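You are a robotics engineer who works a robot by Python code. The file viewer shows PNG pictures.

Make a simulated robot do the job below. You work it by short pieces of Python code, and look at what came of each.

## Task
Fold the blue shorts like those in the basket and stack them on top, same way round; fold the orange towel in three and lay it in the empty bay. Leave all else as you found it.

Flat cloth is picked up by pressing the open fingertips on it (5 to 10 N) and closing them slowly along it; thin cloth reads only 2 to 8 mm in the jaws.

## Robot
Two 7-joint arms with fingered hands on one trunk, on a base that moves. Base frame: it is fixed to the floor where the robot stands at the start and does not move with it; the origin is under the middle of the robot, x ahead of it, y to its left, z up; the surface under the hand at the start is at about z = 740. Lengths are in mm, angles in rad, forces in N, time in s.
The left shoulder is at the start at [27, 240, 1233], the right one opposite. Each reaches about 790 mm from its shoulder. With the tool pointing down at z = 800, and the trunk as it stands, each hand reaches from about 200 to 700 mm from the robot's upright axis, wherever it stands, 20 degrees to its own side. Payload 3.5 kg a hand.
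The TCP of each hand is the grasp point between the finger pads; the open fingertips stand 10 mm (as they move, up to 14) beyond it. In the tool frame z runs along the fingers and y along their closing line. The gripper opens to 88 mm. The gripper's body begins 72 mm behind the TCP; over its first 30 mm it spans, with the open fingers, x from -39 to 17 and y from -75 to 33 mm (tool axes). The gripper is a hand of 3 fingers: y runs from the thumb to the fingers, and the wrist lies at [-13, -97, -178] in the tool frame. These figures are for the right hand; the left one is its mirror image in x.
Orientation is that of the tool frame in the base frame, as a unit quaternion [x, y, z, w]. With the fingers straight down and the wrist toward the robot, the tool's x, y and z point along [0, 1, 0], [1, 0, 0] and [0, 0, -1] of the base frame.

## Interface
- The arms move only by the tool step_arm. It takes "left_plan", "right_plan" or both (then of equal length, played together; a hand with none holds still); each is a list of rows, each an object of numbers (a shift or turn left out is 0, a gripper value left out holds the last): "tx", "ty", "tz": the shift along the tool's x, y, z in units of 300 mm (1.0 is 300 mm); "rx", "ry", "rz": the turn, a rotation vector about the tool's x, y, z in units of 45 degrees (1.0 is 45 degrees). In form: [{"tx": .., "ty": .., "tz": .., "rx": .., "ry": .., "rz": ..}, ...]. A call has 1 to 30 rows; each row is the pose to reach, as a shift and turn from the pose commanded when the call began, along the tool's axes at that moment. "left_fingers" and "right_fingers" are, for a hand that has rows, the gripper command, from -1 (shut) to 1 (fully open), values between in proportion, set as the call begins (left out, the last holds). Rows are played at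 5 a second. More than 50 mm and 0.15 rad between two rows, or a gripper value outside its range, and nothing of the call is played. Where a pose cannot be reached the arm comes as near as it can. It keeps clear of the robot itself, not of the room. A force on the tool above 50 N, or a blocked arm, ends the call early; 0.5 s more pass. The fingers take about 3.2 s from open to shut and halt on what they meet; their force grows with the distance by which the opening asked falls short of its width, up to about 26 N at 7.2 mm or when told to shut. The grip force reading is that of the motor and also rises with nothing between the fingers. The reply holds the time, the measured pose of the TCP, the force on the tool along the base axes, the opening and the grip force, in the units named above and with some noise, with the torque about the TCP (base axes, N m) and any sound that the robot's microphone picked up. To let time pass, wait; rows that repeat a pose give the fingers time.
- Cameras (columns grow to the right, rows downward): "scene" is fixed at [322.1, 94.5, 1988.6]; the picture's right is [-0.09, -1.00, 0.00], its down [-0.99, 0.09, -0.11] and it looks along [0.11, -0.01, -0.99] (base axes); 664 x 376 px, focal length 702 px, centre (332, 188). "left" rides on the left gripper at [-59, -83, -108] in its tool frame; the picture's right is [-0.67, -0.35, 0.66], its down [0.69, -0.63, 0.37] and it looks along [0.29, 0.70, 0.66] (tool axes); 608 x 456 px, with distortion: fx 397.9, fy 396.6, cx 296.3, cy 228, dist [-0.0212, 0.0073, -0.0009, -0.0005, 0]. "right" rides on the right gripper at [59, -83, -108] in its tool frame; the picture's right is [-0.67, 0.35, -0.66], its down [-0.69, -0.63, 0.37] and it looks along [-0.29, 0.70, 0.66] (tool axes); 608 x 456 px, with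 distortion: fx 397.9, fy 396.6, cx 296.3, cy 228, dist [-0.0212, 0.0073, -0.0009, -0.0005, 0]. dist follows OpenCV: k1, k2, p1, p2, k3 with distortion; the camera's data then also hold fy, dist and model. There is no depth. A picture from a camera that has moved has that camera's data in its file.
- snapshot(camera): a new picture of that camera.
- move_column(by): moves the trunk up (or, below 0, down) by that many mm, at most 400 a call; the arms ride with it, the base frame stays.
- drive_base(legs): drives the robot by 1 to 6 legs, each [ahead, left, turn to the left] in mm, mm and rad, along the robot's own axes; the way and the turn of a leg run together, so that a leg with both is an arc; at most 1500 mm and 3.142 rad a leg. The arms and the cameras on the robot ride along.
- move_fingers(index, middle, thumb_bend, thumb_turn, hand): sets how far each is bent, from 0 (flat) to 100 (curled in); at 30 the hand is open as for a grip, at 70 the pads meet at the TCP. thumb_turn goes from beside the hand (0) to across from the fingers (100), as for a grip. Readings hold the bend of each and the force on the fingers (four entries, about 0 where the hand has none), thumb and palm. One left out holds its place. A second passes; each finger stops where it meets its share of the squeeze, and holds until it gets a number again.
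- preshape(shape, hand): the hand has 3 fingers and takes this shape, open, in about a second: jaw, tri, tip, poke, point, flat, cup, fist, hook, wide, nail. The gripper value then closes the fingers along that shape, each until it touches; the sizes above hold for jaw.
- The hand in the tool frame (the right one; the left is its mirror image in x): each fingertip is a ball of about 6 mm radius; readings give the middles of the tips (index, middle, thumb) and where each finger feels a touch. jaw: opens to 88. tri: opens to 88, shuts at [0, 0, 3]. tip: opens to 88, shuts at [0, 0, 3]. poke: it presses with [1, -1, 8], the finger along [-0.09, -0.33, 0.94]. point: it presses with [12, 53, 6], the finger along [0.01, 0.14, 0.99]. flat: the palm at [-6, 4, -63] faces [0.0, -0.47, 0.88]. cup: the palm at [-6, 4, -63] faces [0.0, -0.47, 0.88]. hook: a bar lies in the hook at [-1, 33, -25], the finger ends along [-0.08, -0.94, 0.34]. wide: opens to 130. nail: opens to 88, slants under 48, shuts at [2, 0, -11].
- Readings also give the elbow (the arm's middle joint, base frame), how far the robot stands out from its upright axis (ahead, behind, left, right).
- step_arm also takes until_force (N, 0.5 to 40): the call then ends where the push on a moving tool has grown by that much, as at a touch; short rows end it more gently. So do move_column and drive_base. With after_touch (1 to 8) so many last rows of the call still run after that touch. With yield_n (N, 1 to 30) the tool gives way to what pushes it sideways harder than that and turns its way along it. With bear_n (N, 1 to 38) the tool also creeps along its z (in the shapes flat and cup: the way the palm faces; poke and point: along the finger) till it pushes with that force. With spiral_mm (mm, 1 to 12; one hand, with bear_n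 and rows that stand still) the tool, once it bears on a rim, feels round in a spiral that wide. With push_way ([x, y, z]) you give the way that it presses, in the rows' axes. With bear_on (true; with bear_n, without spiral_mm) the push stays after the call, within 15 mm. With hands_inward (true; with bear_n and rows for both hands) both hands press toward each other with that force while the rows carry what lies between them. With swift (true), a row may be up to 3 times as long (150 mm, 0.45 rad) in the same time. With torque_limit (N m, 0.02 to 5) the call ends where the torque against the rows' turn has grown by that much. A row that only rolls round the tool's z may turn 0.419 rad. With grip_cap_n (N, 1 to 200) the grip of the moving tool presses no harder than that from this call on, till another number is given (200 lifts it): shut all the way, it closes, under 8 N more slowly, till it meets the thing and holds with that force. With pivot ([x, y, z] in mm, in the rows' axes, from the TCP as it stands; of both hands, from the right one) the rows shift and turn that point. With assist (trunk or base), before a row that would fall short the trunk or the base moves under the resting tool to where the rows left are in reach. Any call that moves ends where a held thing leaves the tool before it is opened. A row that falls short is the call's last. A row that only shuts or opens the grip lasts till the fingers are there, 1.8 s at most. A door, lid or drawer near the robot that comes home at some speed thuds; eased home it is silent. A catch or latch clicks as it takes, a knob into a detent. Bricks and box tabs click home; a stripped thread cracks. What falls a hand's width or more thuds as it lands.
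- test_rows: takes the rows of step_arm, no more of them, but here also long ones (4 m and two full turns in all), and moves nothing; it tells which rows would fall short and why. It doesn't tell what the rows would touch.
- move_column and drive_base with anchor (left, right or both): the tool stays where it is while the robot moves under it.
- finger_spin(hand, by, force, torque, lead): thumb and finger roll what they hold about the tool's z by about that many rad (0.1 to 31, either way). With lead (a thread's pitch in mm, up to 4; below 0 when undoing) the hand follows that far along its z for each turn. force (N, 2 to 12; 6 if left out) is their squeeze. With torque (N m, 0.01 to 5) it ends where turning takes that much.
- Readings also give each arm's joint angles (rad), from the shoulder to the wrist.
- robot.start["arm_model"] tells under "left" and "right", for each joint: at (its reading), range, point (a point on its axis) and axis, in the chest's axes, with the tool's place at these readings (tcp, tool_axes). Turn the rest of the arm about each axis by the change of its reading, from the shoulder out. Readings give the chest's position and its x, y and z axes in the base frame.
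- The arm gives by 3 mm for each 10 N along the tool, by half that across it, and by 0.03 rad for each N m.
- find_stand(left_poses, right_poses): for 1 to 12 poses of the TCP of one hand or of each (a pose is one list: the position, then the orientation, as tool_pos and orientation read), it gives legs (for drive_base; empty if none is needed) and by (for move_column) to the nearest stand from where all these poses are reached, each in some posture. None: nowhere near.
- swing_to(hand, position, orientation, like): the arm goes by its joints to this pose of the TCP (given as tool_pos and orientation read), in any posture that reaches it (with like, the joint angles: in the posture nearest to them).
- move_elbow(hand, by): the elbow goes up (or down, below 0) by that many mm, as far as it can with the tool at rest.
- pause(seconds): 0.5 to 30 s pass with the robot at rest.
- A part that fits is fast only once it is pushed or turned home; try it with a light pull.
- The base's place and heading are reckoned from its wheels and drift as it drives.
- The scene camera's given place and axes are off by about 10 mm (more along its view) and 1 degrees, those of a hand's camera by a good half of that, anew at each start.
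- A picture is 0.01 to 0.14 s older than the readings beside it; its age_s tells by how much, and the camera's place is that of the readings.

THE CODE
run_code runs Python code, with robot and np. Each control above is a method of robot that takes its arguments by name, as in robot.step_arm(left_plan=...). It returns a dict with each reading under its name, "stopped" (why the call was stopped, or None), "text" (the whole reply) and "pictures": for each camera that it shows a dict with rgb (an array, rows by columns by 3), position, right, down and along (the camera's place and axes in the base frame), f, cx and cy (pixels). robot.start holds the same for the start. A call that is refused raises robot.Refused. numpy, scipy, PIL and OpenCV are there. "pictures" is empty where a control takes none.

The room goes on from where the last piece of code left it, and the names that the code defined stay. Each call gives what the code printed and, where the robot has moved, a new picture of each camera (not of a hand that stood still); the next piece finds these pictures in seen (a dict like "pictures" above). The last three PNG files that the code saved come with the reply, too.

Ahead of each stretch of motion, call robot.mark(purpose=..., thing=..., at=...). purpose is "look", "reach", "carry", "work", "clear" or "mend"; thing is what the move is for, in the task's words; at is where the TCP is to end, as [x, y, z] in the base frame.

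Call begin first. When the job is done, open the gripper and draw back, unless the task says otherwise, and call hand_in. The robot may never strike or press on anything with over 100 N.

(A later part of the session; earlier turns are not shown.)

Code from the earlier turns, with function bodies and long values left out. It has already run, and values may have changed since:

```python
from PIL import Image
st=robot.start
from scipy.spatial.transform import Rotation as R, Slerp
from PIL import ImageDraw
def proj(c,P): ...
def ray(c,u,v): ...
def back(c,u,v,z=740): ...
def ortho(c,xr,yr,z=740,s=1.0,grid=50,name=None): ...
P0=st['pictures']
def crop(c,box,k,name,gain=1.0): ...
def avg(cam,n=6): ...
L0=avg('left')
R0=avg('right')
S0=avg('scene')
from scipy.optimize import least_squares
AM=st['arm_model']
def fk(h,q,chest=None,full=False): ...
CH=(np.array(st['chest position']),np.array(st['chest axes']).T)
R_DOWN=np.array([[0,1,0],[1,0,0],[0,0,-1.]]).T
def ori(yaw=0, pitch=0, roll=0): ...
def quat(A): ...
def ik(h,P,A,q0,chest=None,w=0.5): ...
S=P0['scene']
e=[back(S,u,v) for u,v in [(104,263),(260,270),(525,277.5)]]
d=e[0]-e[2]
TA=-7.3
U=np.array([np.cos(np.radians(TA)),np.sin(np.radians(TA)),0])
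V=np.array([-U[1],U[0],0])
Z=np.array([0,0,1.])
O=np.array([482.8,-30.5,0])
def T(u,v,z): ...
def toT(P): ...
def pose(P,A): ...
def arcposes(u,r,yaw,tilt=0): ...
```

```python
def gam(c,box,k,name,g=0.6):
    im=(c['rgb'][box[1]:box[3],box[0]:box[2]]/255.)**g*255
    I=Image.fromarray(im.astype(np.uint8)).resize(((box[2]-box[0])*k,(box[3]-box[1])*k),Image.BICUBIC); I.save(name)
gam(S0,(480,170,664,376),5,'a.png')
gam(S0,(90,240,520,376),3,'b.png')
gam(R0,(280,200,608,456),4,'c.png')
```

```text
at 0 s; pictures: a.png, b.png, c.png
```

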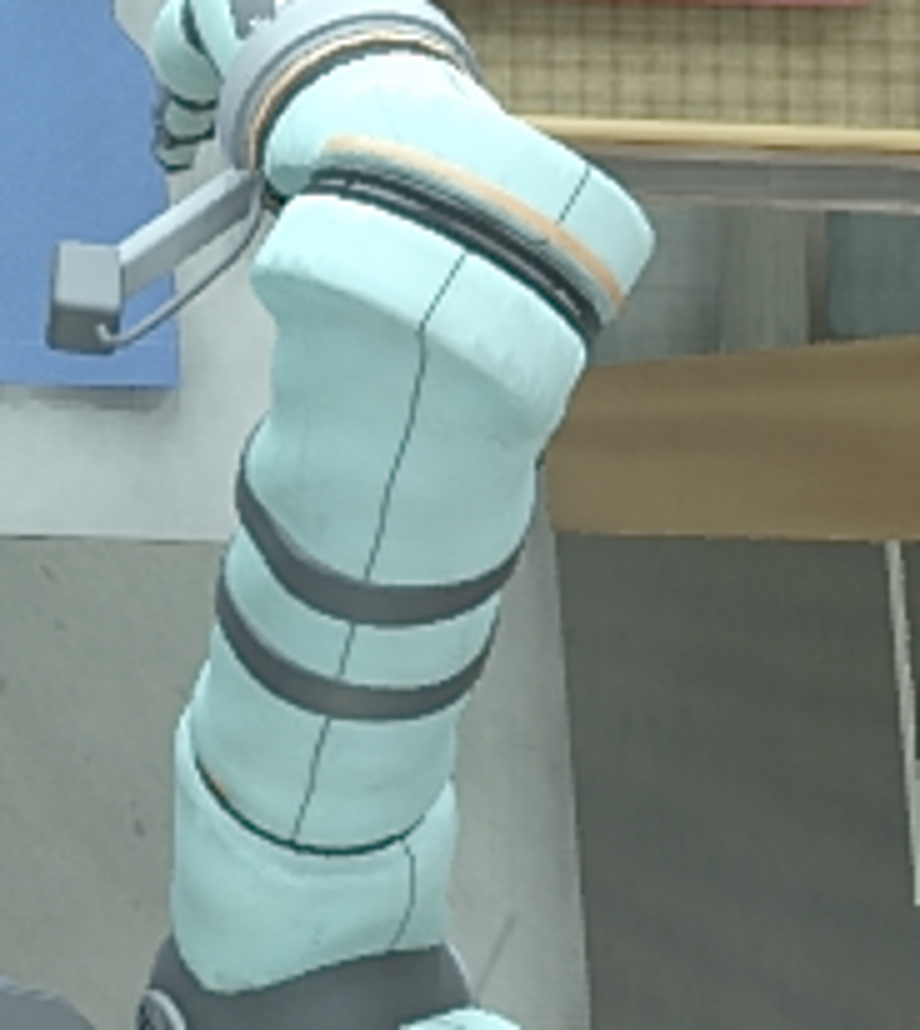

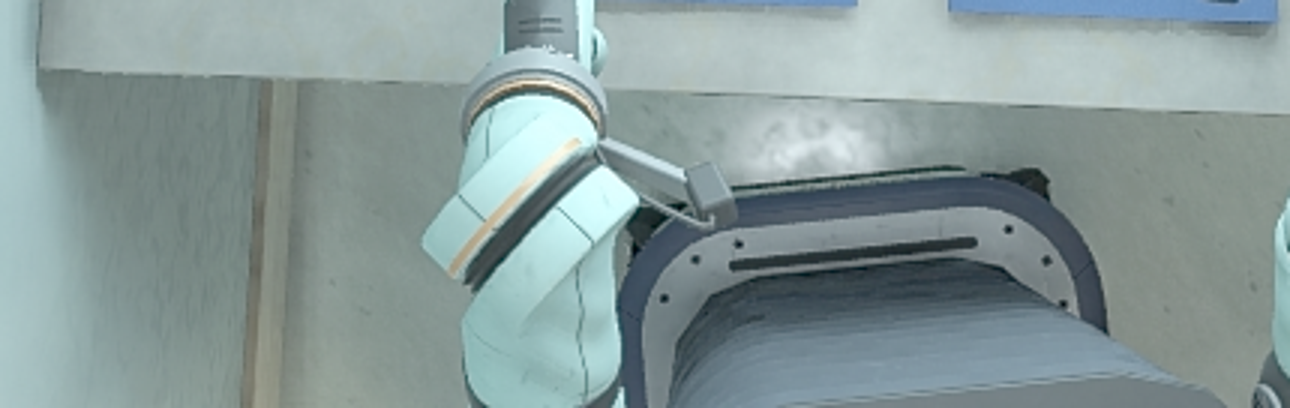

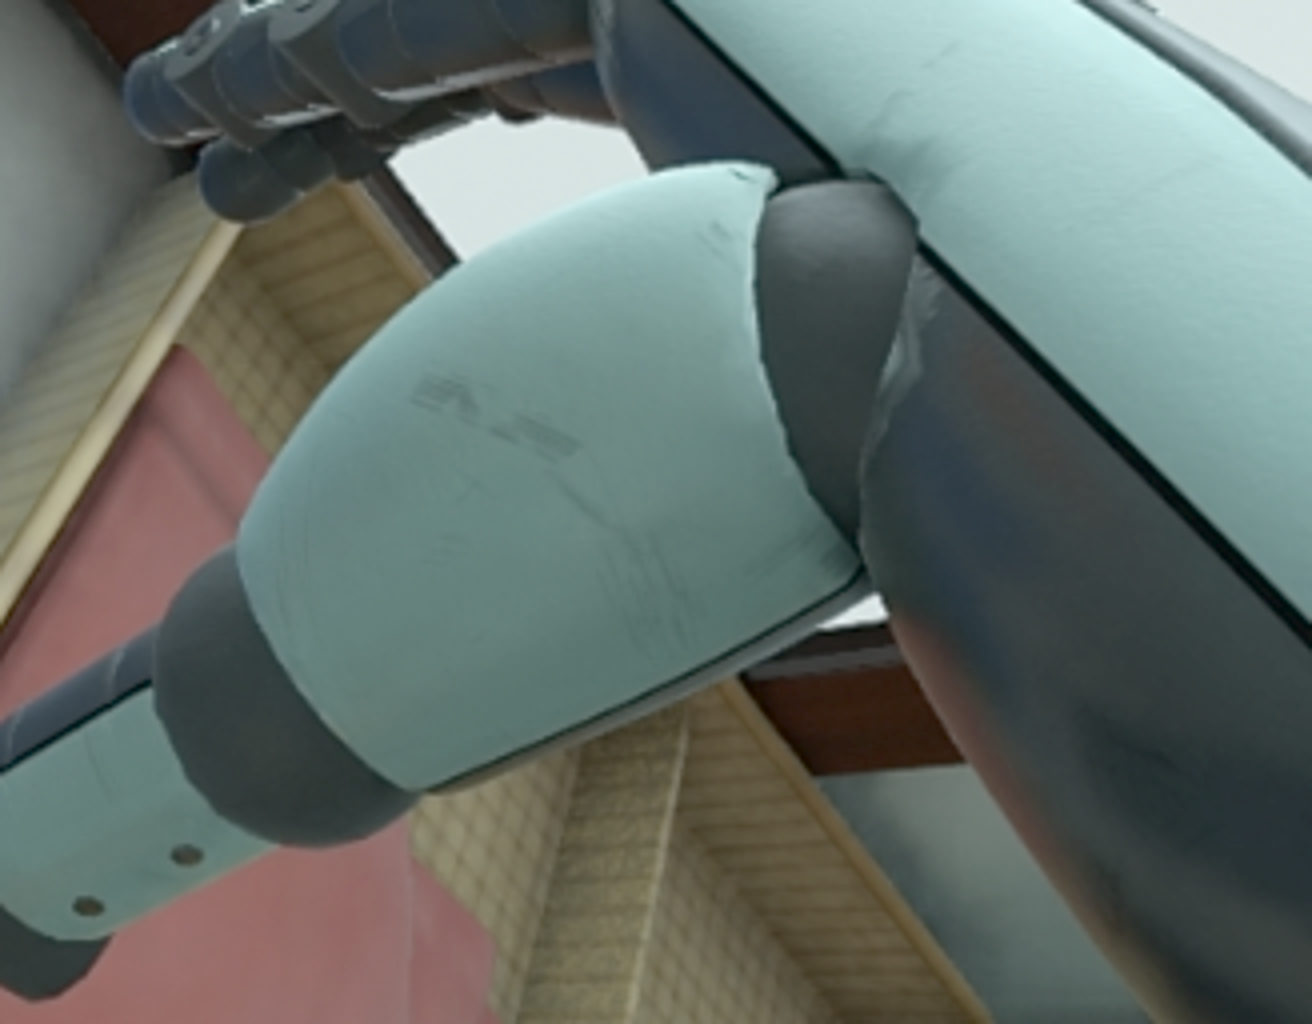

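```python
def chest_at(bx,by,hd,dz,dx=0):
    Rz=R.from_euler('z',hd,degrees=True).as_matrix()
    return (np.array([bx,by,0])+Rz@(CH[0]+[dx,0,dz]),Rz@CH[1])
def track(h,poses,chest,q0):
    q=np.array(q0); out=[]
    for P,A in poses:
        q,e=ik(h,P,A,q,chest); pts=fk(h,q,chest,True)[2]
        out.append((q,e,pts))
    return out
def arc(u,r,yaw,n=7,p0=0,p1=0):
    return [(T(u,r*np.cos(a),750+0.75*r*np.sin(a)),ori(TA+yaw,p0+(p1-p0)*a/np.pi)) for a in np.linspace(0,np.pi,n)]
def interp(P0_,A0,P1,A1,n):
    sl=Slerp([0,1],R.from_matrix([A0,A1]))
    return [(P0_+(P1-P0_)*s,sl(s).as_matrix()) for s in np.linspace(0,1,n+1)[1:]]
np.set_printoptions(precision=2,suppress=True,linewidth=160)
for stand in [(60,60,0,-120),(70,40,0,-170),(80,0,5,-150)]:
    ch=chest_at(*stand); print('stand',stand)
    for h,ps in (('left',arc(-100,215,-80)),('right',arc(175,130,75))):
        p,a=fk(h,st[h+'_joint angles'],ch)
        pre=interp(p,a,*ps[0],8)
        o=track(h,pre+ps,ch,st[h+'_joint angles'])[8:]
        for q,e,pts in o[::2]: print(' ',h,q,'err %.1f'%e,'elbow',pts[3].round(),'wrist',pts[5].round())
```

```text
stand (60, 60, 0, -120)
  left [ 0.2   0.31 -0.19  1.95  1.65 -2.08 -0.28] err 0.0 elbow [164. 383. 831.] wrist [419. 293. 928.]
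  left [ 0.62  0.36 -0.46  2.15  1.82 -2.14  0.42] err 0.0 elbow [282. 371. 886.] wrist [ 405.  186. 1068.]
  left [ 0.86 -0.14 -0.76  1.71  1.35 -1.93  0.47] err 0.0 elbow [304. 204. 914.] wrist [ 378.  -27. 1068.]
  left [ 0.89 -0.37 -0.99  1.03  1.01 -1.22  0.07] err 0.0 elbow [273. 139. 926.] wrist [ 364. -134.  928.]
  right [ 1.27 -0.02 -0.23  0.19  1.29 -1.1  -0.82] err 6.3 elbow [ 381.  -96. 1026.] wrist [641. -20. 929.]
  right [ 1.05  0.18 -0.24  0.9   1.38 -1.6  -0.34] err 0.0 elbow [ 370. -174.  975.] wrist [ 640.  -83. 1012.]
  right [ 0.89  0.4  -0.14  1.09  1.58 -1.79 -0.37] err 0.0 elbow [ 345. -253.  953.] wrist [ 623. -212. 1012.]
  right [ 0.81  0.42 -0.08  0.88  1.54 -1.65 -0.71] err 0.0 elbow [ 328. -267.  937.] wrist [ 615. -276.  928.]
stand (70, 40, 0, -170)
  left [ 0.23  0.37 -0.12  2.09  1.87 -2.25 -0.06] err 0.0 elbow [183. 382. 790.] wrist [419. 293. 928.]
  left [ 0.72  0.45 -0.41  2.24  2.03 -2.19  0.59] err 0.0 elbow [318. 373. 868.] wrist [ 405.  186. 1068.]
  left [ 0.97 -0.08 -0.73  1.83  1.54 -2.05  0.67] err 0.0 elbow [342. 195. 889.] wrist [ 378.  -27. 1068.]
  left [ 0.88 -0.29 -0.98  1.3   1.07 -1.44  0.26] err 0.0 elbow [294. 139. 871.] wrist [ 364. -134.  928.]
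  right [ 1.17 -0.06 -0.06  0.57  1.06 -1.38 -0.5 ] err 0.0 elbow [ 379. -119.  946.] wrist [648. -18. 928.]
  right [ 1.07  0.05 -0.    1.02  1.25 -1.86 -0.19] err 0.0 elbow [ 377. -160.  925.] wrist [ 640.  -83. 1012.]
  right [ 0.92  0.23  0.11  1.23  1.5  -2.13 -0.17] err 0.0 elbow [ 360. -230.  898.] wrist [ 623. -212. 1012.]
  right [ 0.79  0.28  0.18  1.12  1.43 -1.98 -0.48] err 0.0 elbow [ 334. -255.  871.] wrist [ 615. -276.  928.]
stand (80, 0, 5, -150)
  left [ 0.24  0.39 -0.13  2.    1.89 -2.23 -0.21] err 0.0 elbow [164. 357. 813.] wrist [419. 293. 928.]
  left [ 0.66  0.48 -0.41  2.22  2.04 -2.16  0.43] err 0.0 elbow [282. 364. 879.] wrist [ 405.  186. 1068.]
  left [ 0.89 -0.04 -0.77  1.91  1.56 -2.05  0.61] err 0.0 elbow [324. 192. 890.] wrist [ 378.  -27. 1068.]
  left [ 0.77 -0.25 -1.04  1.4   1.07 -1.47  0.21] err 0.0 elbow [278. 134. 868.] wrist [ 364. -134.  928.]
  right [ 1.05 -0.05 -0.1   0.71  1.01 -1.37 -0.4 ] err 0.0 elbow [ 390. -144.  937.] wrist [648. -18. 928.]
  right [ 0.96  0.06 -0.04  1.16  1.21 -1.84 -0.11] err 0.0 elbow [ 388. -184.  918.] wrist [ 640.  -83. 1012.]
  right [ 0.79  0.25  0.08  1.39  1.48 -2.09 -0.08] err 0.0 elbow [ 368. -258.  888.] wrist [ 623. -212. 1012.]
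  right [ 0.64  0.28  0.16  1.3   1.41 -1.94 -0.4 ] err 0.0 elbow [ 336. -283.  860.] wrist [ 615. -276.  928.]
at 0 s; pictures: none, as the robot has not moved
```

```python
def segd(a,b,c,d):
    s=np.linspace(0,1,12)[:,None]; p=a+(b-a)*s; q=c+(d-c)*s
    return np.min(np.linalg.norm(p[:,None]-q[None],axis=-1))
def caps(h,q,ch):
    P,A,pts=fk(h,q,ch,True); m=1 if h=='right' else -1
    f=lambda x,y,z:P+A@np.array([m*x,y,z])
    return [(pts[1],pts[3],58),(pts[3],pts[5],52),(pts[5],f(-13,-97,-178),55),(f(-13,-97,-178),f(-8,-20,-85),42),(f(0,0,-70),f(0,0,-10),28),(f(59,-83,-108),f(30,-90,-160),22)]
def clear(ql,qr,ch):
    return min((segd(a,b,c,d)-r-s,i,j) for i,(a,b,r) in enumerate(caps('left',ql,ch)) for j,(c,d,s) in enumerate(caps('right',qr,ch)))
def ik_e(h,P,A,q0,ch,ez):
    rg=np.array(AM[h]['range']); q0=np.clip(q0,rg[:,0]+.04,rg[:,1]-.04)
    def f(q):
        p,a,pts=fk(h,q,ch,True); return np.r_[p-P,300*R.from_matrix(a@A.T).as_rotvec(),0.3*(q-q0),0.05*(pts[3][2]-ez)]
    r=least_squares(f,q0,bounds=(rg[:,0]+.03,rg[:,1]-.03),max_nfev=80)
    return r.x,np.linalg.norm(r.fun[:6])
def arc2(u,v0,v1,H,yaw0,yaw1,p1,n=5):
    return [(T(u,(v0+v1)/2+(v0-v1)/2*np.cos(a),750+H*np.sin(a)+10*a/np.pi),ori(TA+yaw0+(yaw1-yaw0)*a/np.pi,p1*a/np.pi)) for a in np.linspace(0,np.pi,n)]
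for stand in [(50,20,-3,-150,15),(55,-20,0,-150,15)]:
  ch=chest_at(*stand); print('stand',stand)
  for ez in (900,1050):
    ql=np.array([0.2,0.3,-0.2,1.95,1.65,-2.08,-0.28]); qr=np.array([1.1,0,-.2,.6,1.2,-1.3,-.6])
    for (Pl,Al),(Pr,Ar) in zip(arc2(-95,200,-170,130,-80,-80,0),arc2(165,115,-88,70,70,75,30)):
        ql,el=ik_e('left',Pl,Al,ql,ch,900); qr,er=ik_e('right',Pr,Ar,qr,ch,ez)
        print(ez,'L',ql,'%.1f'%el,'R',qr,'%.1f'%er,'elbR',fk('right',qr,ch,True)[2][3].round(),'clr',np.round(clear(ql,qr,ch)))
```

```text
stand (50, 20, -3, -150, 15)
900 L [ 0.31  0.9  -0.48  2.07  1.76 -1.46 -0.3 ] 0.0 R [ 1.21 -0.17  0.09  0.45  0.84 -1.25 -0.55] 0.8 elbR [ 360. -126.  974.] clr [174.   3.   5.]
900 L [ 0.51  0.78 -0.42  2.24  1.88 -1.77  0.15] 0.0 R [ 1.01 -0.12  0.06  0.91  1.03 -1.53 -0.42] 0.1 elbR [ 342. -154.  926.] clr [166.   3.   5.]
900 L [ 0.81  0.44 -0.64  2.18  1.75 -1.92  0.57] 0.0 R [ 0.91 -0.15  0.37  1.17  1.12 -1.84 -0.49] 0.0 elbR [ 323. -159.  900.] clr [79.  4.  1.]
900 L [ 0.93  0.13 -0.88  1.87  1.42 -1.74  0.56] 0.0 R [ 0.94 -0.2   0.81  1.2   1.15 -2.09 -0.7 ] 0.0 elbR [ 322. -155.  900.] clr [-39.   4.   1.]
900 L [ 0.96  0.05 -1.13  1.58  1.2  -1.33  0.41] 0.0 R [ 0.95 -0.15  1.07  1.02  1.16 -2.08 -0.96] 0.0 elbR [ 327. -174.  900.] clr [-40.   3.   1.]
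1050 L [ 0.31  0.9  -0.48  2.07  1.76 -1.46 -0.3 ] 0.0 R [ 1.52  0.06 -1.94  0.44  2.83 -0.76 -0.7 ] 0.1 elbR [ 387. -147. 1031.] clr [174.   3.   5.]
1050 L [ 0.51  0.78 -0.42  2.24  1.88 -1.77  0.15] 0.0 R [ 1.46  0.4  -1.53  0.93  2.27 -0.66 -0.5 ] 0.0 elbR [ 398. -246. 1050.] clr [167.   3.   5.]
1050 L [ 0.81  0.44 -0.64  2.18  1.75 -1.92  0.57] 0.0 R [ 1.35  0.68 -1.43  1.19  2.36 -0.62 -0.7 ] 0.0 elbR [ 377. -332. 1050.] clr [142.   4.   5.]
1050 L [ 0.93  0.13 -0.88  1.87  1.42 -1.74  0.56] 0.0 R [ 1.24  0.83 -1.44  1.21  2.83 -0.63 -1.23] 0.0 elbR [ 349. -381. 1037.] clr [122.   3.   5.]
1050 L [ 0.96  0.05 -1.13  1.58  1.2  -1.33  0.41] 0.0 R [ 0.97  0.75 -1.11  1.02  2.83 -0.87 -1.4 ] 0.2 elbR [ 323. -378.  966.] clr [110.   3.   1.]
stand (55, -20, 0, -150, 15)
900 L [ 0.29  0.9  -0.42  2.03  1.86 -1.53 -0.4 ] 0.0 R [ 1.18 -0.19  0.07  0.49  0.79 -1.23 -0.46] 0.6 elbR [ 367. -145.  967.] clr [174.   3.   5.]
900 L [ 0.47  0.8  -0.35  2.21  1.97 -1.82  0.06] 0.0 R [ 0.99 -0.14  0.04  0.96  0.98 -1.51 -0.35] 0.1 elbR [ 349. -174.  919.] clr [167.   3.   5.]
900 L [ 0.77  0.5  -0.6   2.22  1.82 -1.93  0.5 ] 0.0 R [ 0.91 -0.28  0.51  1.25  0.96 -1.87 -0.51] 0.0 elbR [ 324. -152.  900.] clr [73.  4.  1.]
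900 L [ 0.91  0.21 -0.89  1.96  1.48 -1.74  0.54] 0.0 R [ 0.94 -0.31  0.91  1.32  1.06 -2.11 -0.7 ] 0.0 elbR [ 323. -151.  900.] clr [-42.   4.   1.]
900 L [ 0.95  0.14 -1.17  1.7   1.23 -1.32  0.4 ] 0.0 R [ 0.97 -0.27  1.19  1.18  1.08 -2.13 -0.96] 0.0 elbR [ 331. -167.  900.] clr [-46.   3.   1.]
1050 L [ 0.29  0.9  -0.42  2.03  1.86 -1.53 -0.4 ] 0.0 R [ 1.55  0.06 -2.01  0.49  2.83 -0.68 -0.63] 0.1 elbR [ 401. -167. 1038.] clr [175.   3.   5.]
1050 L [ 0.47  0.8  -0.35  2.21  1.97 -1.82  0.06] 0.0 R [ 1.46  0.4  -1.53  0.98  2.13 -0.62 -0.34] 0.0 elbR [ 416. -268. 1050.] clr [167.   3.   5.]
1050 L [ 0.77  0.5  -0.6   2.22  1.82 -1.93  0.5 ] 0.0 R [ 1.35  0.69 -1.43  1.27  2.17 -0.54 -0.51] 0.0 elbR [ 398. -358. 1050.] clr [142.   4.   5.]
1050 L [ 0.91  0.21 -0.89  1.96  1.48 -1.74  0.54] 0.0 R [ 1.28  0.87 -1.52  1.33  2.83 -0.47 -1.25] 0.0 elbR [ 373. -411. 1049.] clr [122.   3.   5.]
1050 L [ 0.95  0.14 -1.17  1.7   1.23 -1.32  0.4 ] 0.0 R [ 0.96  0.81 -1.18  1.18  2.83 -0.68 -1.43] 0.2 elbR [ 341. -419.  972.] clr [111.   3.   5.]
at 0 s; pictures: none, as the robot has not moved
```

```python
S_={'r':st}
def upd(r):
    global CHN
    S_['r']=r
    CHN=(np.array(r['chest position']),np.array(r['chest axes']).T)
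    return r
def cur(h):
    r=S_['r']; return np.array(r[h+'_tool_pos'],float),R.from_quat(r[h+'_orientation']).as_matrix()
def show(r=None):
    r=r or S_['r']
    print('t',r['time'],'stopped',r['stopped'],'base',r['robot x, y, heading'],'chest',r['chest position'],'trunk',r['trunk travel left (down, up)'])
    for h in ('left','right'):
        print(' ',h,r[h+'_tool_pos'],'T',toT(np.array(r[h+'_tool_pos'])).round(),'F',r[h+'_force'],'w',r[h+'_gripper_width'],'gf',r[h+'_gripper_force'],'ff',r[h+'_finger forces'],'elb',r[h+'_elbow'],'q',r[h+'_joint angles'])
def rows(h,path,ref=None):
    P,A=ref or cur(h); out=[]
    for p,a in path:
        t=A.T@(p-P)/300; w=R.from_matrix(A.T@a).as_rotvec()/(np.pi/4)
        out.append(dict(zip(('tx','ty','tz','rx','ry','rz'),map(float,np.r_[t,w]))))
    return out
from scipy.interpolate import PchipInterpolator,CubicSpline
def dense(way,ts=None,N=400):
    Ps=np.array([w[0] for w in way]); Rs=R.from_matrix([w[1] for w in way])
    if ts is None:
        d=[max(np.linalg.norm(Ps[i+1]-Ps[i]),300*(Rs[i].inv()*Rs[i+1]).magnitude(),1e-3) for i in range(len(way)-1)]
        ts=np.r_[0,np.cumsum(d)]/sum(d)
    s=np.linspace(0,1,N)
    return (PchipInterpolator(ts,Ps)(s) if len(way)>2 else Ps[0]+s[:,None]*(Ps[1]-Ps[0])),Slerp(ts,Rs)(np.clip(s,0,ts[-1]))
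def paths(ways,step=35,rstep=0.12,ts=None,nmin=2):
    # ways: {hand:[(P,A),...]} from the present pose; common timing, eased at both ends
    D={h:dense([cur(h)]+list(w),ts) for h,w in ways.items()}
    c=np.max([np.maximum(np.linalg.norm(np.diff(p,axis=0),axis=1)/step,(r[:-1].inv()*r[1:]).magnitude()/rstep) for p,r in D.values()],axis=0)+1e-6
    C=np.r_[0,np.cumsum(c)]; n=max(nmin,int(np.ceil(C[-1]+1.0)))
    wts=np.ones(n)
    if n>=4: wts[0]=wts[-1]=0.5
    tt=np.cumsum(wts)/wts.sum()*C[-1]
    idx=np.clip(np.round(np.interp(tt,C,np.arange(len(C)))).astype(int),0,len(C)-1)
    return {h:[(p[i],r[i].as_matrix()) for i in idx] for h,(p,r) in D.items()}
def test(pp):
    n=len(next(iter(pp.values()))); k=max(1,int(np.ceil(n/30)))
    return robot.test_rows(**{h+'_plan':rows(h,p[::-k][::-1]) for h,p in pp.items()})['text']
def play(pp,fingers=None,**kw):
    n=len(next(iter(pp.values()))); ref={h:cur(h) for h in pp}
    for i in range(0,n,30):
        a={h+'_plan':rows(h,p[i:i+30],ref[h]) for h,p in pp.items()}
        if fingers and i==0: a.update({h+'_fingers':g for h,g in fingers.items()})
        r=upd(robot.step_arm(**a,**kw))
        if r['stopped']: break
        ref={h:p[min(i+29,n-1)] for h,p in pp.items()}
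    return r
def gv(w): return float(np.clip(2*w/88-1,-1,1))
def drive_to(x,y,hd,**kw):
    bx,by,bh=S_['r']['robot x, y, heading']; d=np.array([x-bx,y-by]); th=np.radians(hd)-bh
    m=bh+th/2; c,s=np.cos(m),np.sin(m)
    return upd(robot.drive_base(legs=[[float(c*d[0]+s*d[1]),float(-s*d[0]+c*d[1]),float(th)]],**kw))
upd(st)
robot.mark(purpose='reach',thing='blue shorts',at=T(-95,200,750).tolist())
r=drive_to(48,40,-2); show(); print(r['text'])
```

```text
t 1.6 stopped None base [52.4, 36.1, -0.037] chest [41.6, 37.1, 1234.2] trunk [-310.0, 145.0]
  left [426.0, 190.7, 911.8] T [-84. 212. 912.] F [-0.4, -1.0, 2.6] w 87.6 gf 0.1 ff [0.0, 0.0, 0.0, 0.0, 0.0, 0.0] elb [90.0, 238.0, 933.0] q [-0.023, -0.105, -0.187, 2.323, 0.45, -1.972, 0.705]
  right [489.4, -163.0, 971.2] T [  23. -131.  971.] F [1.0, 0.1, -0.4] w 87.6 gf 0.1 ff [0.1, 0.1, 0.0, 0.1, 0.0, 0.0] elb [181.0, -163.0, 954.0] q [0.346, -0.134, 0.028, 2.166, 0.627, -2.234, 0.773]
time: 1.6
left_tool_pos: [426.0, 190.7, 911.8]
left_orientation: [0.721, 0.693, -0.001, -0.001]
left_force: [-0.4, -1.0, 2.6]
left_moment: [0.02, 0.25, 0.13]
left_gripper_width: 87.6
left_gripper_force: 0.1
left_shape: jaw
left_bend: [30.0, 30.0, 30.0, 97.0]
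left_finger forces: [0.0, 0.0, 0.0, 0.0, 0.0, 0.0]
left_fingertips: [[-4.5, 48.7, 2.0], [7.7, 49.8, 3.3], [-0.3, -49.5, 1.4]]
left_joint angles: [-0.023, -0.105, -0.187, 2.323, 0.45, -1.972, 0.705]
left_elbow: [90.0, 238.0, 933.0]
right_tool_pos: [489.4, -163.0, 971.2]
right_orientation: [0.721, 0.693, -0.002, -0.001]
right_force: [1.0, 0.1, -0.4]
right_moment: [0.06, 0.22, 0.03]
right_gripper_width: 87.6
right_gripper_force: 0.1
right_shape: jaw
right_bend: [30.0, 30.0, 30.0, 97.0]
right_finger forces: [0.1, 0.1, 0.0, 0.1, 0.0, 0.0]
right_fingertips: [[5.0, 48.2, 1.9], [-9.1, 50.1, 3.0], [0.3, -50.0, 2.0]]
right_joint angles: [0.346, -0.134, 0.028, 2.166, 0.627, -2.234, 0.773]
right_elbow: [181.0, -163.0, 954.0]
trunk travel left (down, up): [-310.0, 145.0]
robot x, y, heading: [52.4, 36.1, -0.037]
stands out: [510.0, 260.0, 300.0, 300.0]
chest position: [41.6, 37.1, 1234.2]
chest axes: [[0.9974, -0.0388, -0.0605], [0.0388, 0.9992, -0.0011], [0.0604, -0.0013, 0.9982]]
at 2 s; pictures: scene, right, left
```

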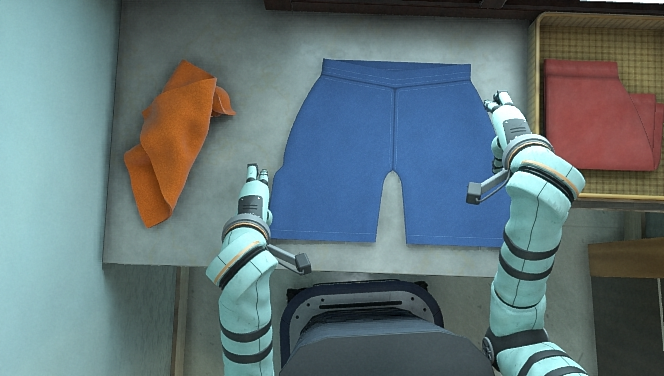

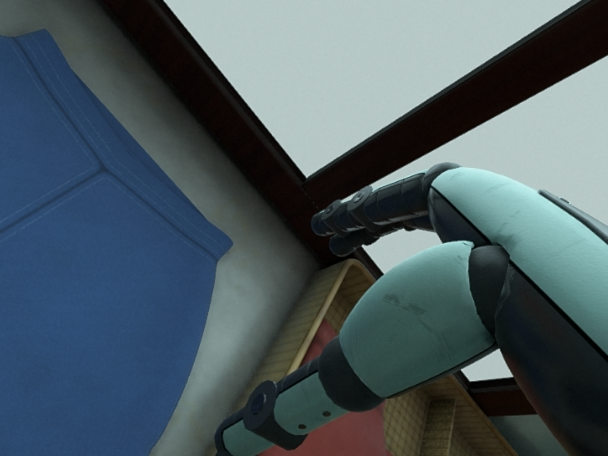

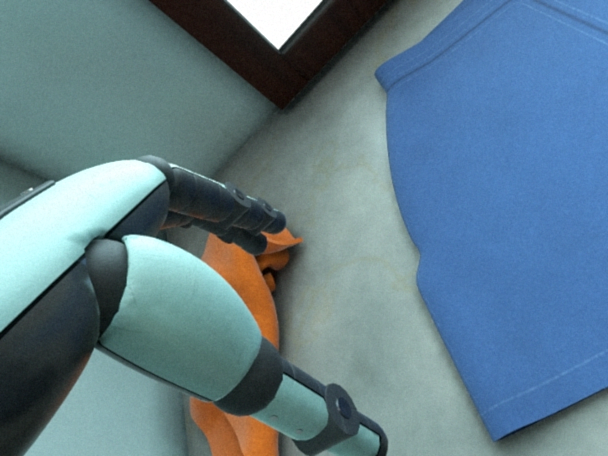

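```python
P1=dict(seen)
AL=ori(TA-80); AR=ori(TA+72)
pp=paths({'left':[(T(-95,200,960),AL)],'right':[(T(160,105,965),AR)]},step=40,rstep=0.14)
print(len(pp['left'])); print(test(pp))
for h in pp:
    o=track(h,pp[h],CHN,S_['r'][h+'_joint angles'])
    print(h,o[-1][0],o[-1][1],o[-1][2][3])
```

```text
12
every row is in reach
left fingertips at the last pose, as now bent (base frame): [[409.0, 130.0, 960.0], [423.0, 130.0, 959.0], [410.0, 229.0, 961.0]]
right fingertips at the last pose, as now bent (base frame): [[669.0, 99.0, 966.0], [682.0, 94.0, 965.0], [631.0, 7.0, 966.0]]
left [ 0.33  0.38 -0.08  2.11  2.   -2.37  0.14] 0.0001108472895331754 [209.11 373.19 970.58]
right [ 1.17 -0.06 -0.05  0.74  1.07 -1.55 -0.34] 0.000947115721317617 [ 355.28 -135.12 1115.4 ]
at 2 s; pictures: scene
```

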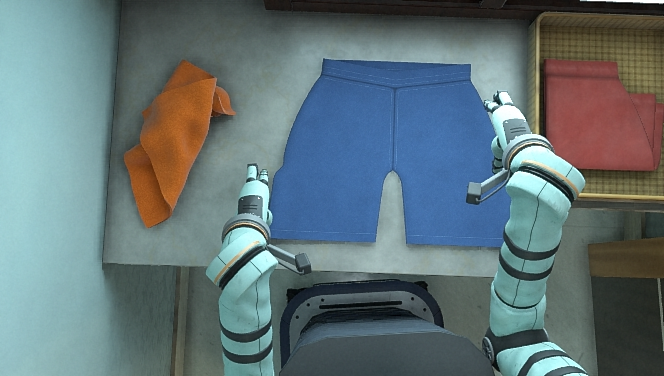

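```python
robot.mark(purpose='reach',thing='blue shorts',at=T(-95,200,750).tolist())
r=play(pp,fingers={'left':gv(48),'right':gv(48)}); show()
P2={k:robot.snapshot(camera=k)['pictures'][k] for k in ('left','right')}
r=upd(robot.move_column(by=-140)); show(); print(r['chest axes'],r['left_fingertips'],r['right_fingertips'])
```

```text
t 5.1 stopped None base [52.1, 36.0, -0.037] chest [40.7, 36.6, 1234.2] trunk [-310.0, 145.0]
  left [411.8, 179.5, 961.6] T [-97. 199. 962.] F [0.8, 0.3, -0.4] w 47.5 gf 0.0 ff [0.0, 0.0, 0.0, 0.0, 0.0, 0.1] elb [211.0, 406.0, 988.0] q [0.346, 0.515, -0.161, 2.126, 1.951, -2.169, 0.079]
  right [652.0, 52.7, 967.0] T [157. 104. 967.] F [1.1, -0.8, 0.3] w 47.5 gf 0.0 ff [0.0, 0.0, 0.1, 0.0, 0.0, 0.0] elb [365.0, -176.0, 1128.0] q [1.196, 0.127, -0.522, 0.799, 1.431, -1.388, -0.229]
t 6.3 stopped the arm was blocked (left forearm on something outside, left, 1.00 m up); the commanded pose is now the measured one base [52.2, 36.0, -0.037] chest [47.5, 35.6, 1208.6] trunk [-284.0, 171.0]
  left [412.3, 177.6, 930.1] T [-96. 197. 930.] F [0.0, -0.4, 1.5] w 47.5 gf 0.0 ff [0.0, 0.0, 0.1, 0.1, 0.1, 0.1] elb [223.0, 454.0, 998.0] q [0.391, 0.733, -0.314, 2.149, 1.88, -1.831, -0.028]
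  right [652.3, 52.4, 933.2] T [158. 104. 933.] F [0.3, -0.8, -1.4] w 47.5 gf 0.0 ff [0.0, 0.1, 0.0, 0.1, 0.0, 0.0] elb [367.0, -176.0, 1090.0] q [1.176, 0.119, -0.475, 0.836, 1.393, -1.414, -0.216]
[[0.9959, -0.0389, -0.0813], [0.039, 0.9992, 0.0], [0.0812, -0.0032, 0.9967]] [[-5.0, 30.7, 3.1], [8.7, 30.2, 2.9], [0.1, -31.3, 3.9]] [[4.9, 29.5, 4.2], [-8.6, 29.7, 3.1], [-0.9, -30.5, 3.0]]
at 6 s; pictures: scene, right, left
```

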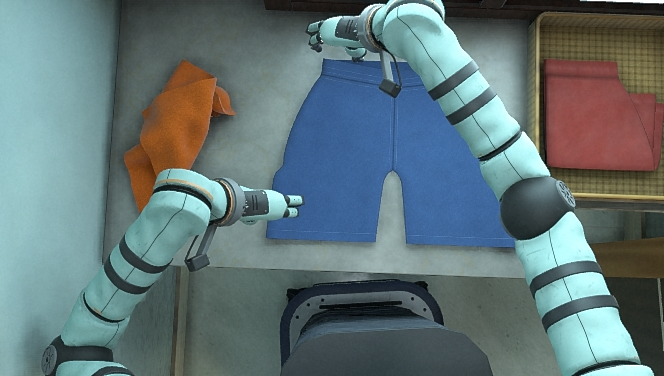

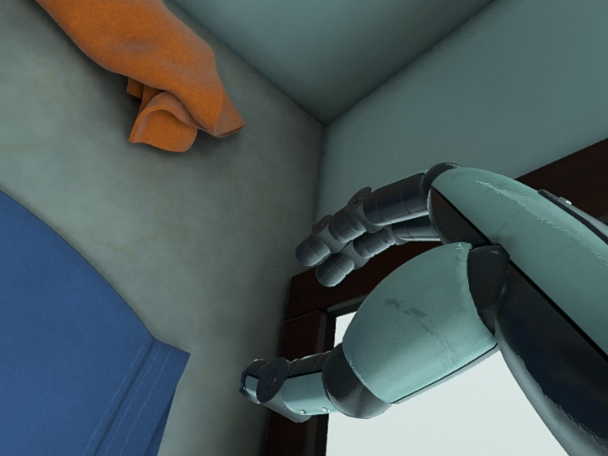

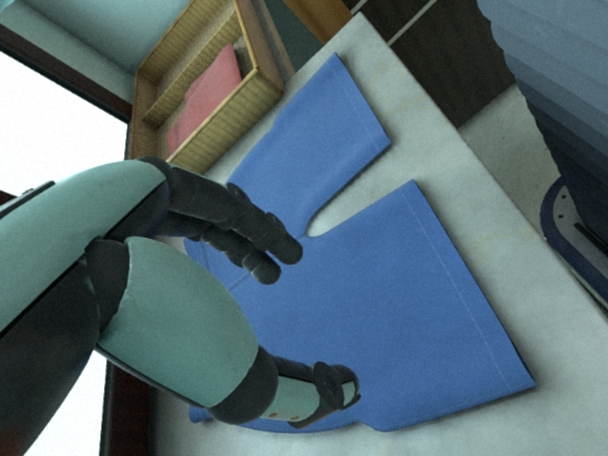

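```python
P3=dict(seen)
robot.mark(purpose='mend',thing='left elbow clear of the wall',at=cur('left')[0].tolist())
r=upd(robot.move_elbow(hand='left',by=-70)); show()
gam(P3['left'],(120,0,608,230),3,'a.png',0.7)
```

```text
t 7.3 stopped None base [52.1, 36.0, -0.037] chest [47.3, 35.9, 1208.3] trunk [-284.0, 171.0]
  left [412.0, 178.5, 929.0] T [-97. 198. 929.] F [-0.7, 0.5, 0.4] w 47.5 gf 0.0 ff [0.0, 0.1, 0.0, 0.1, 0.0, 0.0] elb [203.0, 346.0, 932.0] q [0.318, 0.283, -0.017, 2.14, 2.058, -2.552, 0.229]
  right [652.5, 52.8, 933.6] T [158. 104. 934.] F [0.9, -0.1, -2.0] w 47.5 gf 0.1 ff [0.1, 0.0, 0.0, 0.0, 0.1, 0.0] elb [367.0, -176.0, 1090.0] q [1.178, 0.119, -0.475, 0.834, 1.395, -1.414, -0.216]
at 7 s; pictures: scene, a.png
```

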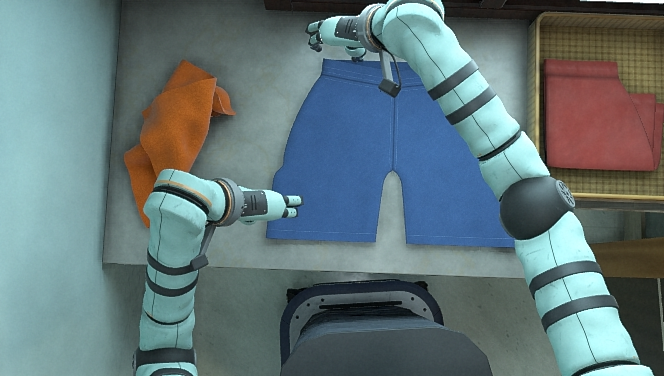

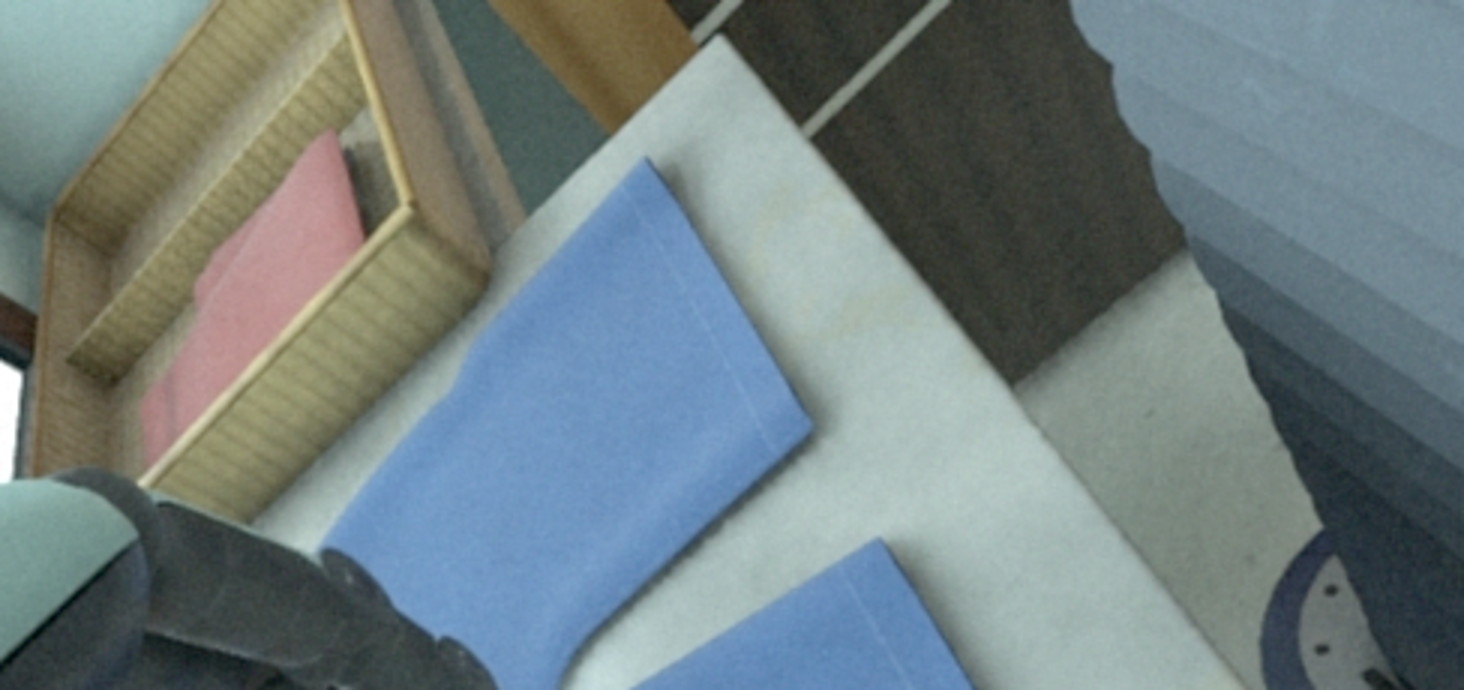

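```python
a=ortho(P3['scene'],(-300,900),(-1400,0),z=0,s=0.5,grid=100); b=ortho(P3['left'],(-300,900),(-1400,0),z=0,s=0.5,grid=100)
I=Image.new('RGB',(a.width*2,a.height)); I.paste(a,(0,0)); I.paste(b,(a.width,0)); I.save('a.png')
def chest_col(dz,ch=None):
    cp,ca=ch or CHN
    f=ca[:,0].copy(); f[2]=0; f/=np.linalg.norm(f)
    return (cp+np.array([0,0,dz])-0.24*dz*f, ca@R.from_euler('y',-dz*0.0008).as_matrix())
qr0=S_['r']['right_joint angles']; ql0=S_['r']['left_joint angles']
for dz in (0,-40,-70):
    ch=chest_col(dz)
    for yaw in (50,60,72):
        q,e=ik('right',T(160,112,742),ori(TA+yaw),qr0,ch); print(dz,yaw,'R',q,round(e,1))
    for yaw in (-65,-80):
        o=track('left',interp(*cur('left'),T(-95,200,745),ori(TA+yaw),5),ch,ql0)[-1]; print(dz,yaw,'L',o[0],o[2][3].round())
ortho(P3['left'],(250,750),(-350,300),z=745,s=2,name='b.png')
ortho(P3['right'],(450,850),(-100,450),z=745,s=2,name='c.png')
```

```text
0 50 R [ 1.17 -0.09 -1.05  0.2   1.56 -0.56 -0.39] 18.0
0 60 R [ 1.15 -0.09 -0.74  0.19  1.47 -0.67 -0.68] 25.6
0 72 R [ 1.15 -0.07 -0.63  0.19  1.54 -0.81 -0.92] 37.0
0 -65 L [ 0.05 -0.11  0.15  1.79  1.15 -1.94 -0.7 ] [112. 244. 906.]
0 -80 L [ 0.13 -0.09  0.18  1.7   1.3  -2.15 -0.78] [137. 248. 907.]
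-40 50 R [ 1.1  -0.02 -0.63  0.52  1.02 -0.82 -0.1 ] 0.0
-40 60 R [ 1.24 -0.08 -0.65  0.2   1.41 -0.78 -0.6 ] 0.5
-40 72 R [ 1.24 -0.07 -0.53  0.19  1.46 -0.91 -0.85] 12.5
-40 -65 L [ 0.06 -0.1   0.14  1.94  1.26 -2.11 -0.51] [117. 246. 864.]
-40 -80 L [ 0.15 -0.09  0.17  1.86  1.45 -2.35 -0.57] [142. 248. 866.]
-70 50 R [ 1.04  0.05 -0.58  0.8   0.94 -1.02  0.09] 0.0
-70 60 R [ 1.09  0.04 -0.57  0.69  1.13 -1.02 -0.21] 0.0
-70 72 R [ 1.19 -0.   -0.49  0.45  1.34 -1.06 -0.61] 0.0
-70 -65 L [ 0.09 -0.07  0.12  2.05  1.36 -2.23 -0.35] [125. 254. 832.]
-70 -80 L [ 0.17 -0.06  0.15  1.97  1.6  -2.48 -0.37] [150. 256. 834.]
at 7 s; pictures: a.png, b.png, c.png
```

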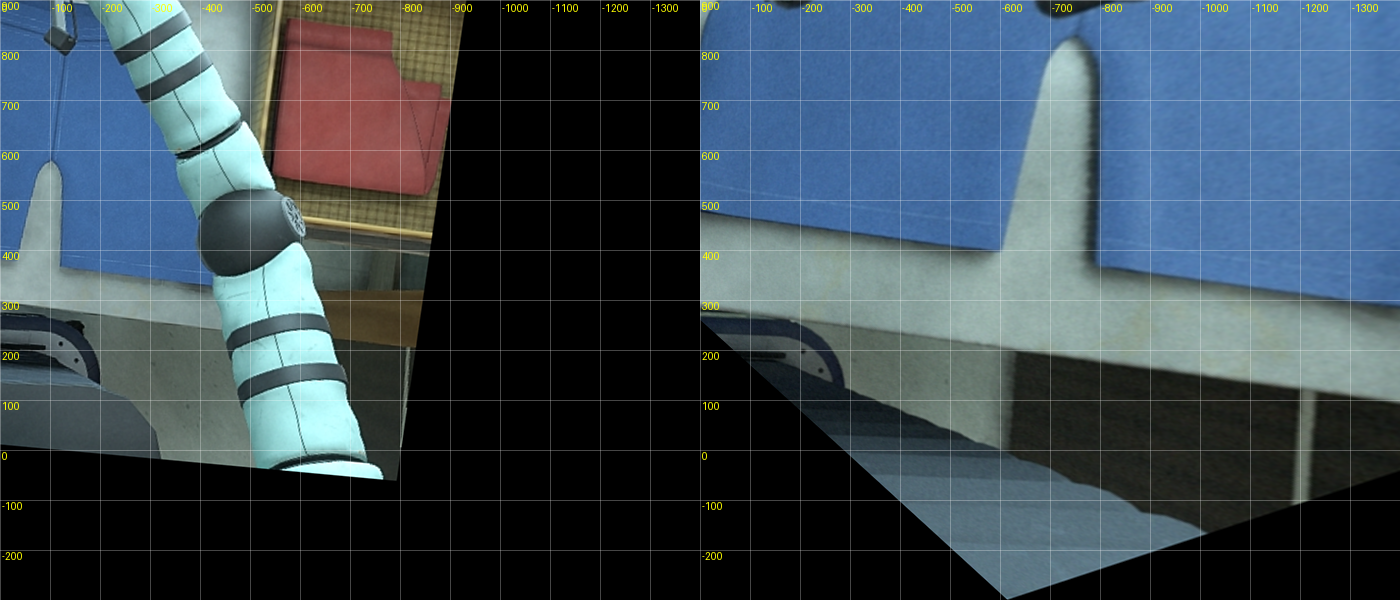

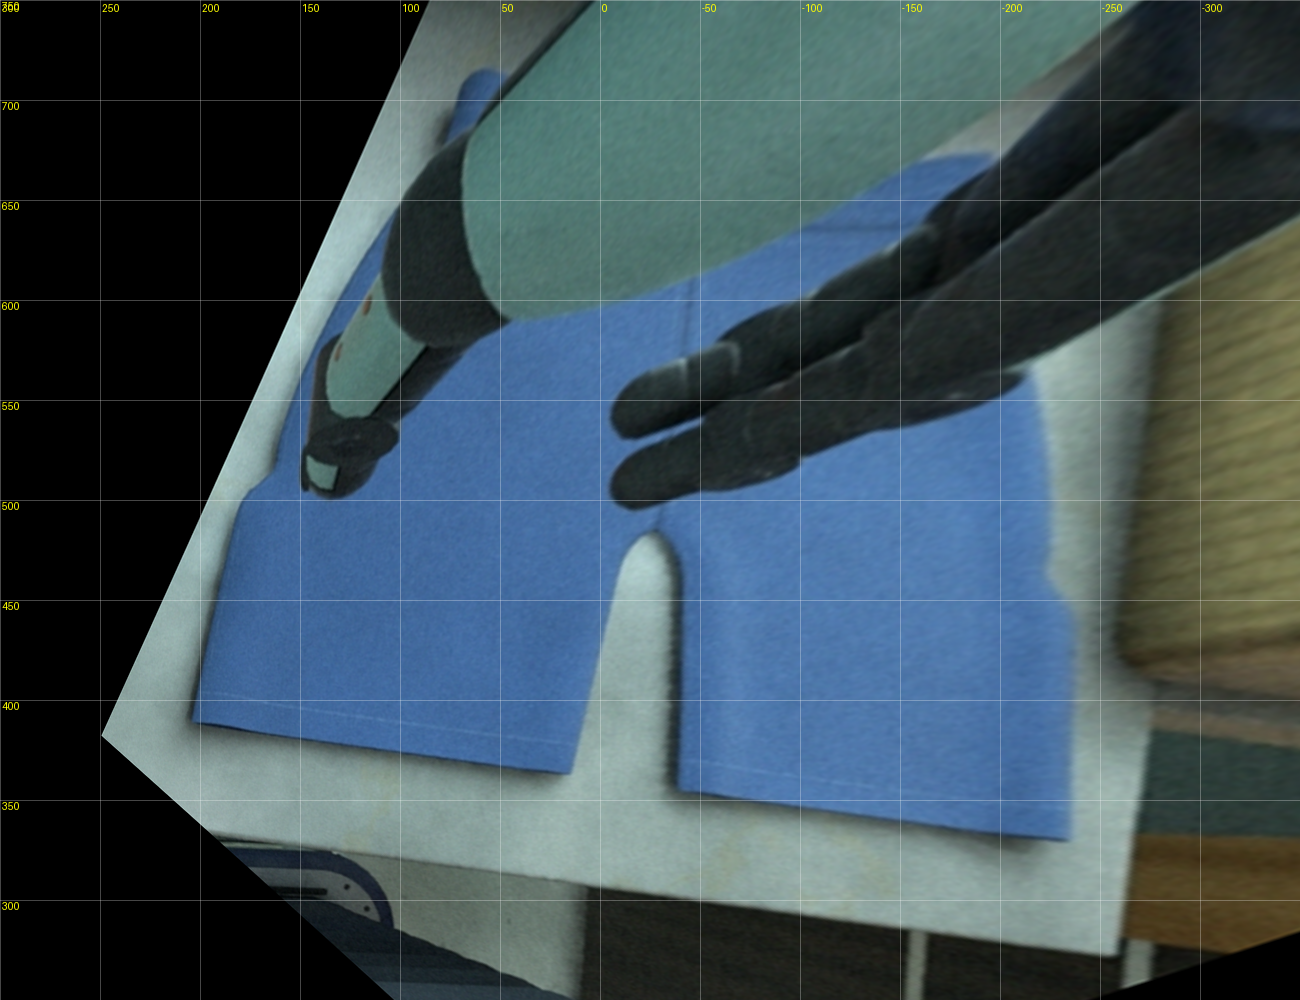

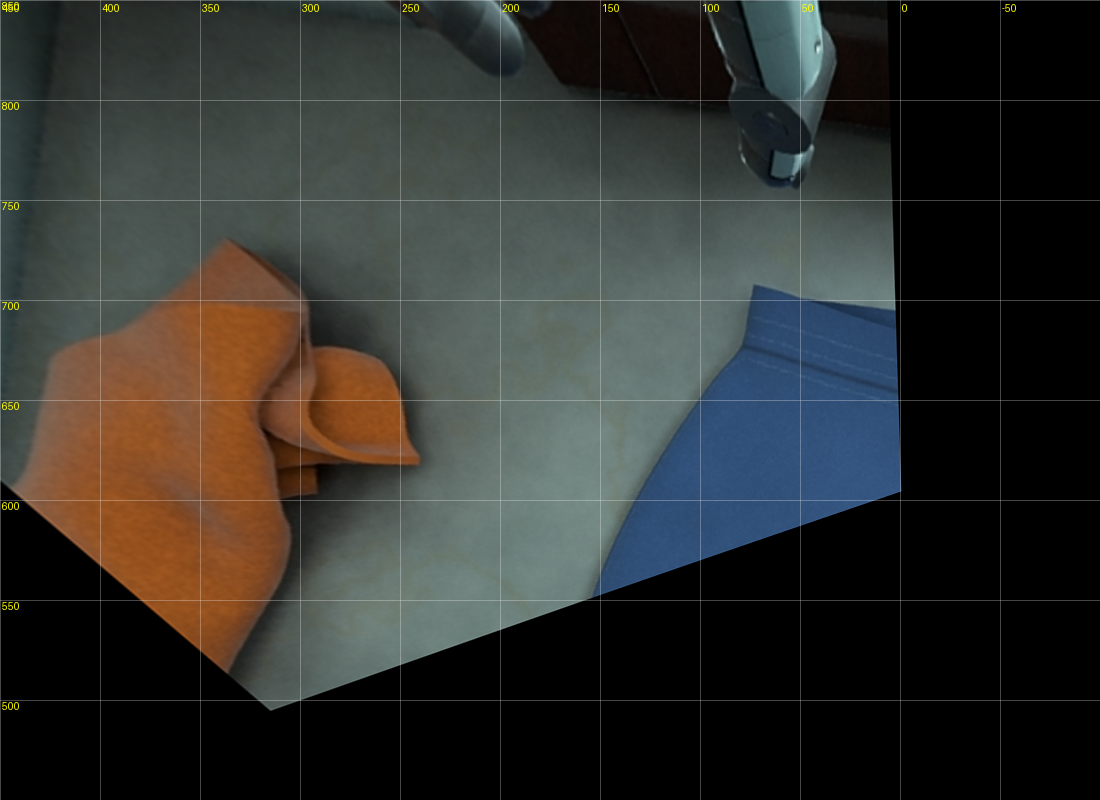

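```python
L3=avg('left',8); R3=avg('right',8)
def gridcrop(c,box,k,name,g=0.75,st_=10):
    im=(c['rgb'][box[1]:box[3],box[0]:box[2]]/255.)**g*255
    I=Image.fromarray(im.astype(np.uint8)).resize(((box[2]-box[0])*k,(box[3]-box[1])*k),Image.BICUBIC); D=ImageDraw.Draw(I,'RGBA')
    for x in range((box[0]//st_+1)*st_,box[2],st_):
        q=(x-box[0]+.5)*k; D.line([(q,0),(q,I.height)],fill=(255,255,255,35)); D.text((q+1,1),str(x),fill=(255,255,0,255))
    for y in range((box[1]//st_+1)*st_,box[3],st_):
        q=(y-box[1]+.5)*k; D.line([(0,q),(I.width,q)],fill=(255,255,255,35)); D.text((1,q+1),str(y),fill=(255,255,0,255))
    I.save(name)
gridcrop(L3,(90,0,330,190),5,'a.png',st_=20)
gridcrop(P1['right'],(230,230,540,456),4,'b.png',0.55,st_=20)
gam(P2['left'],(0,0,608,456),2,'c.png',0.7)
```

```text
at 7 s; pictures: a.png, b.png, c.png
```

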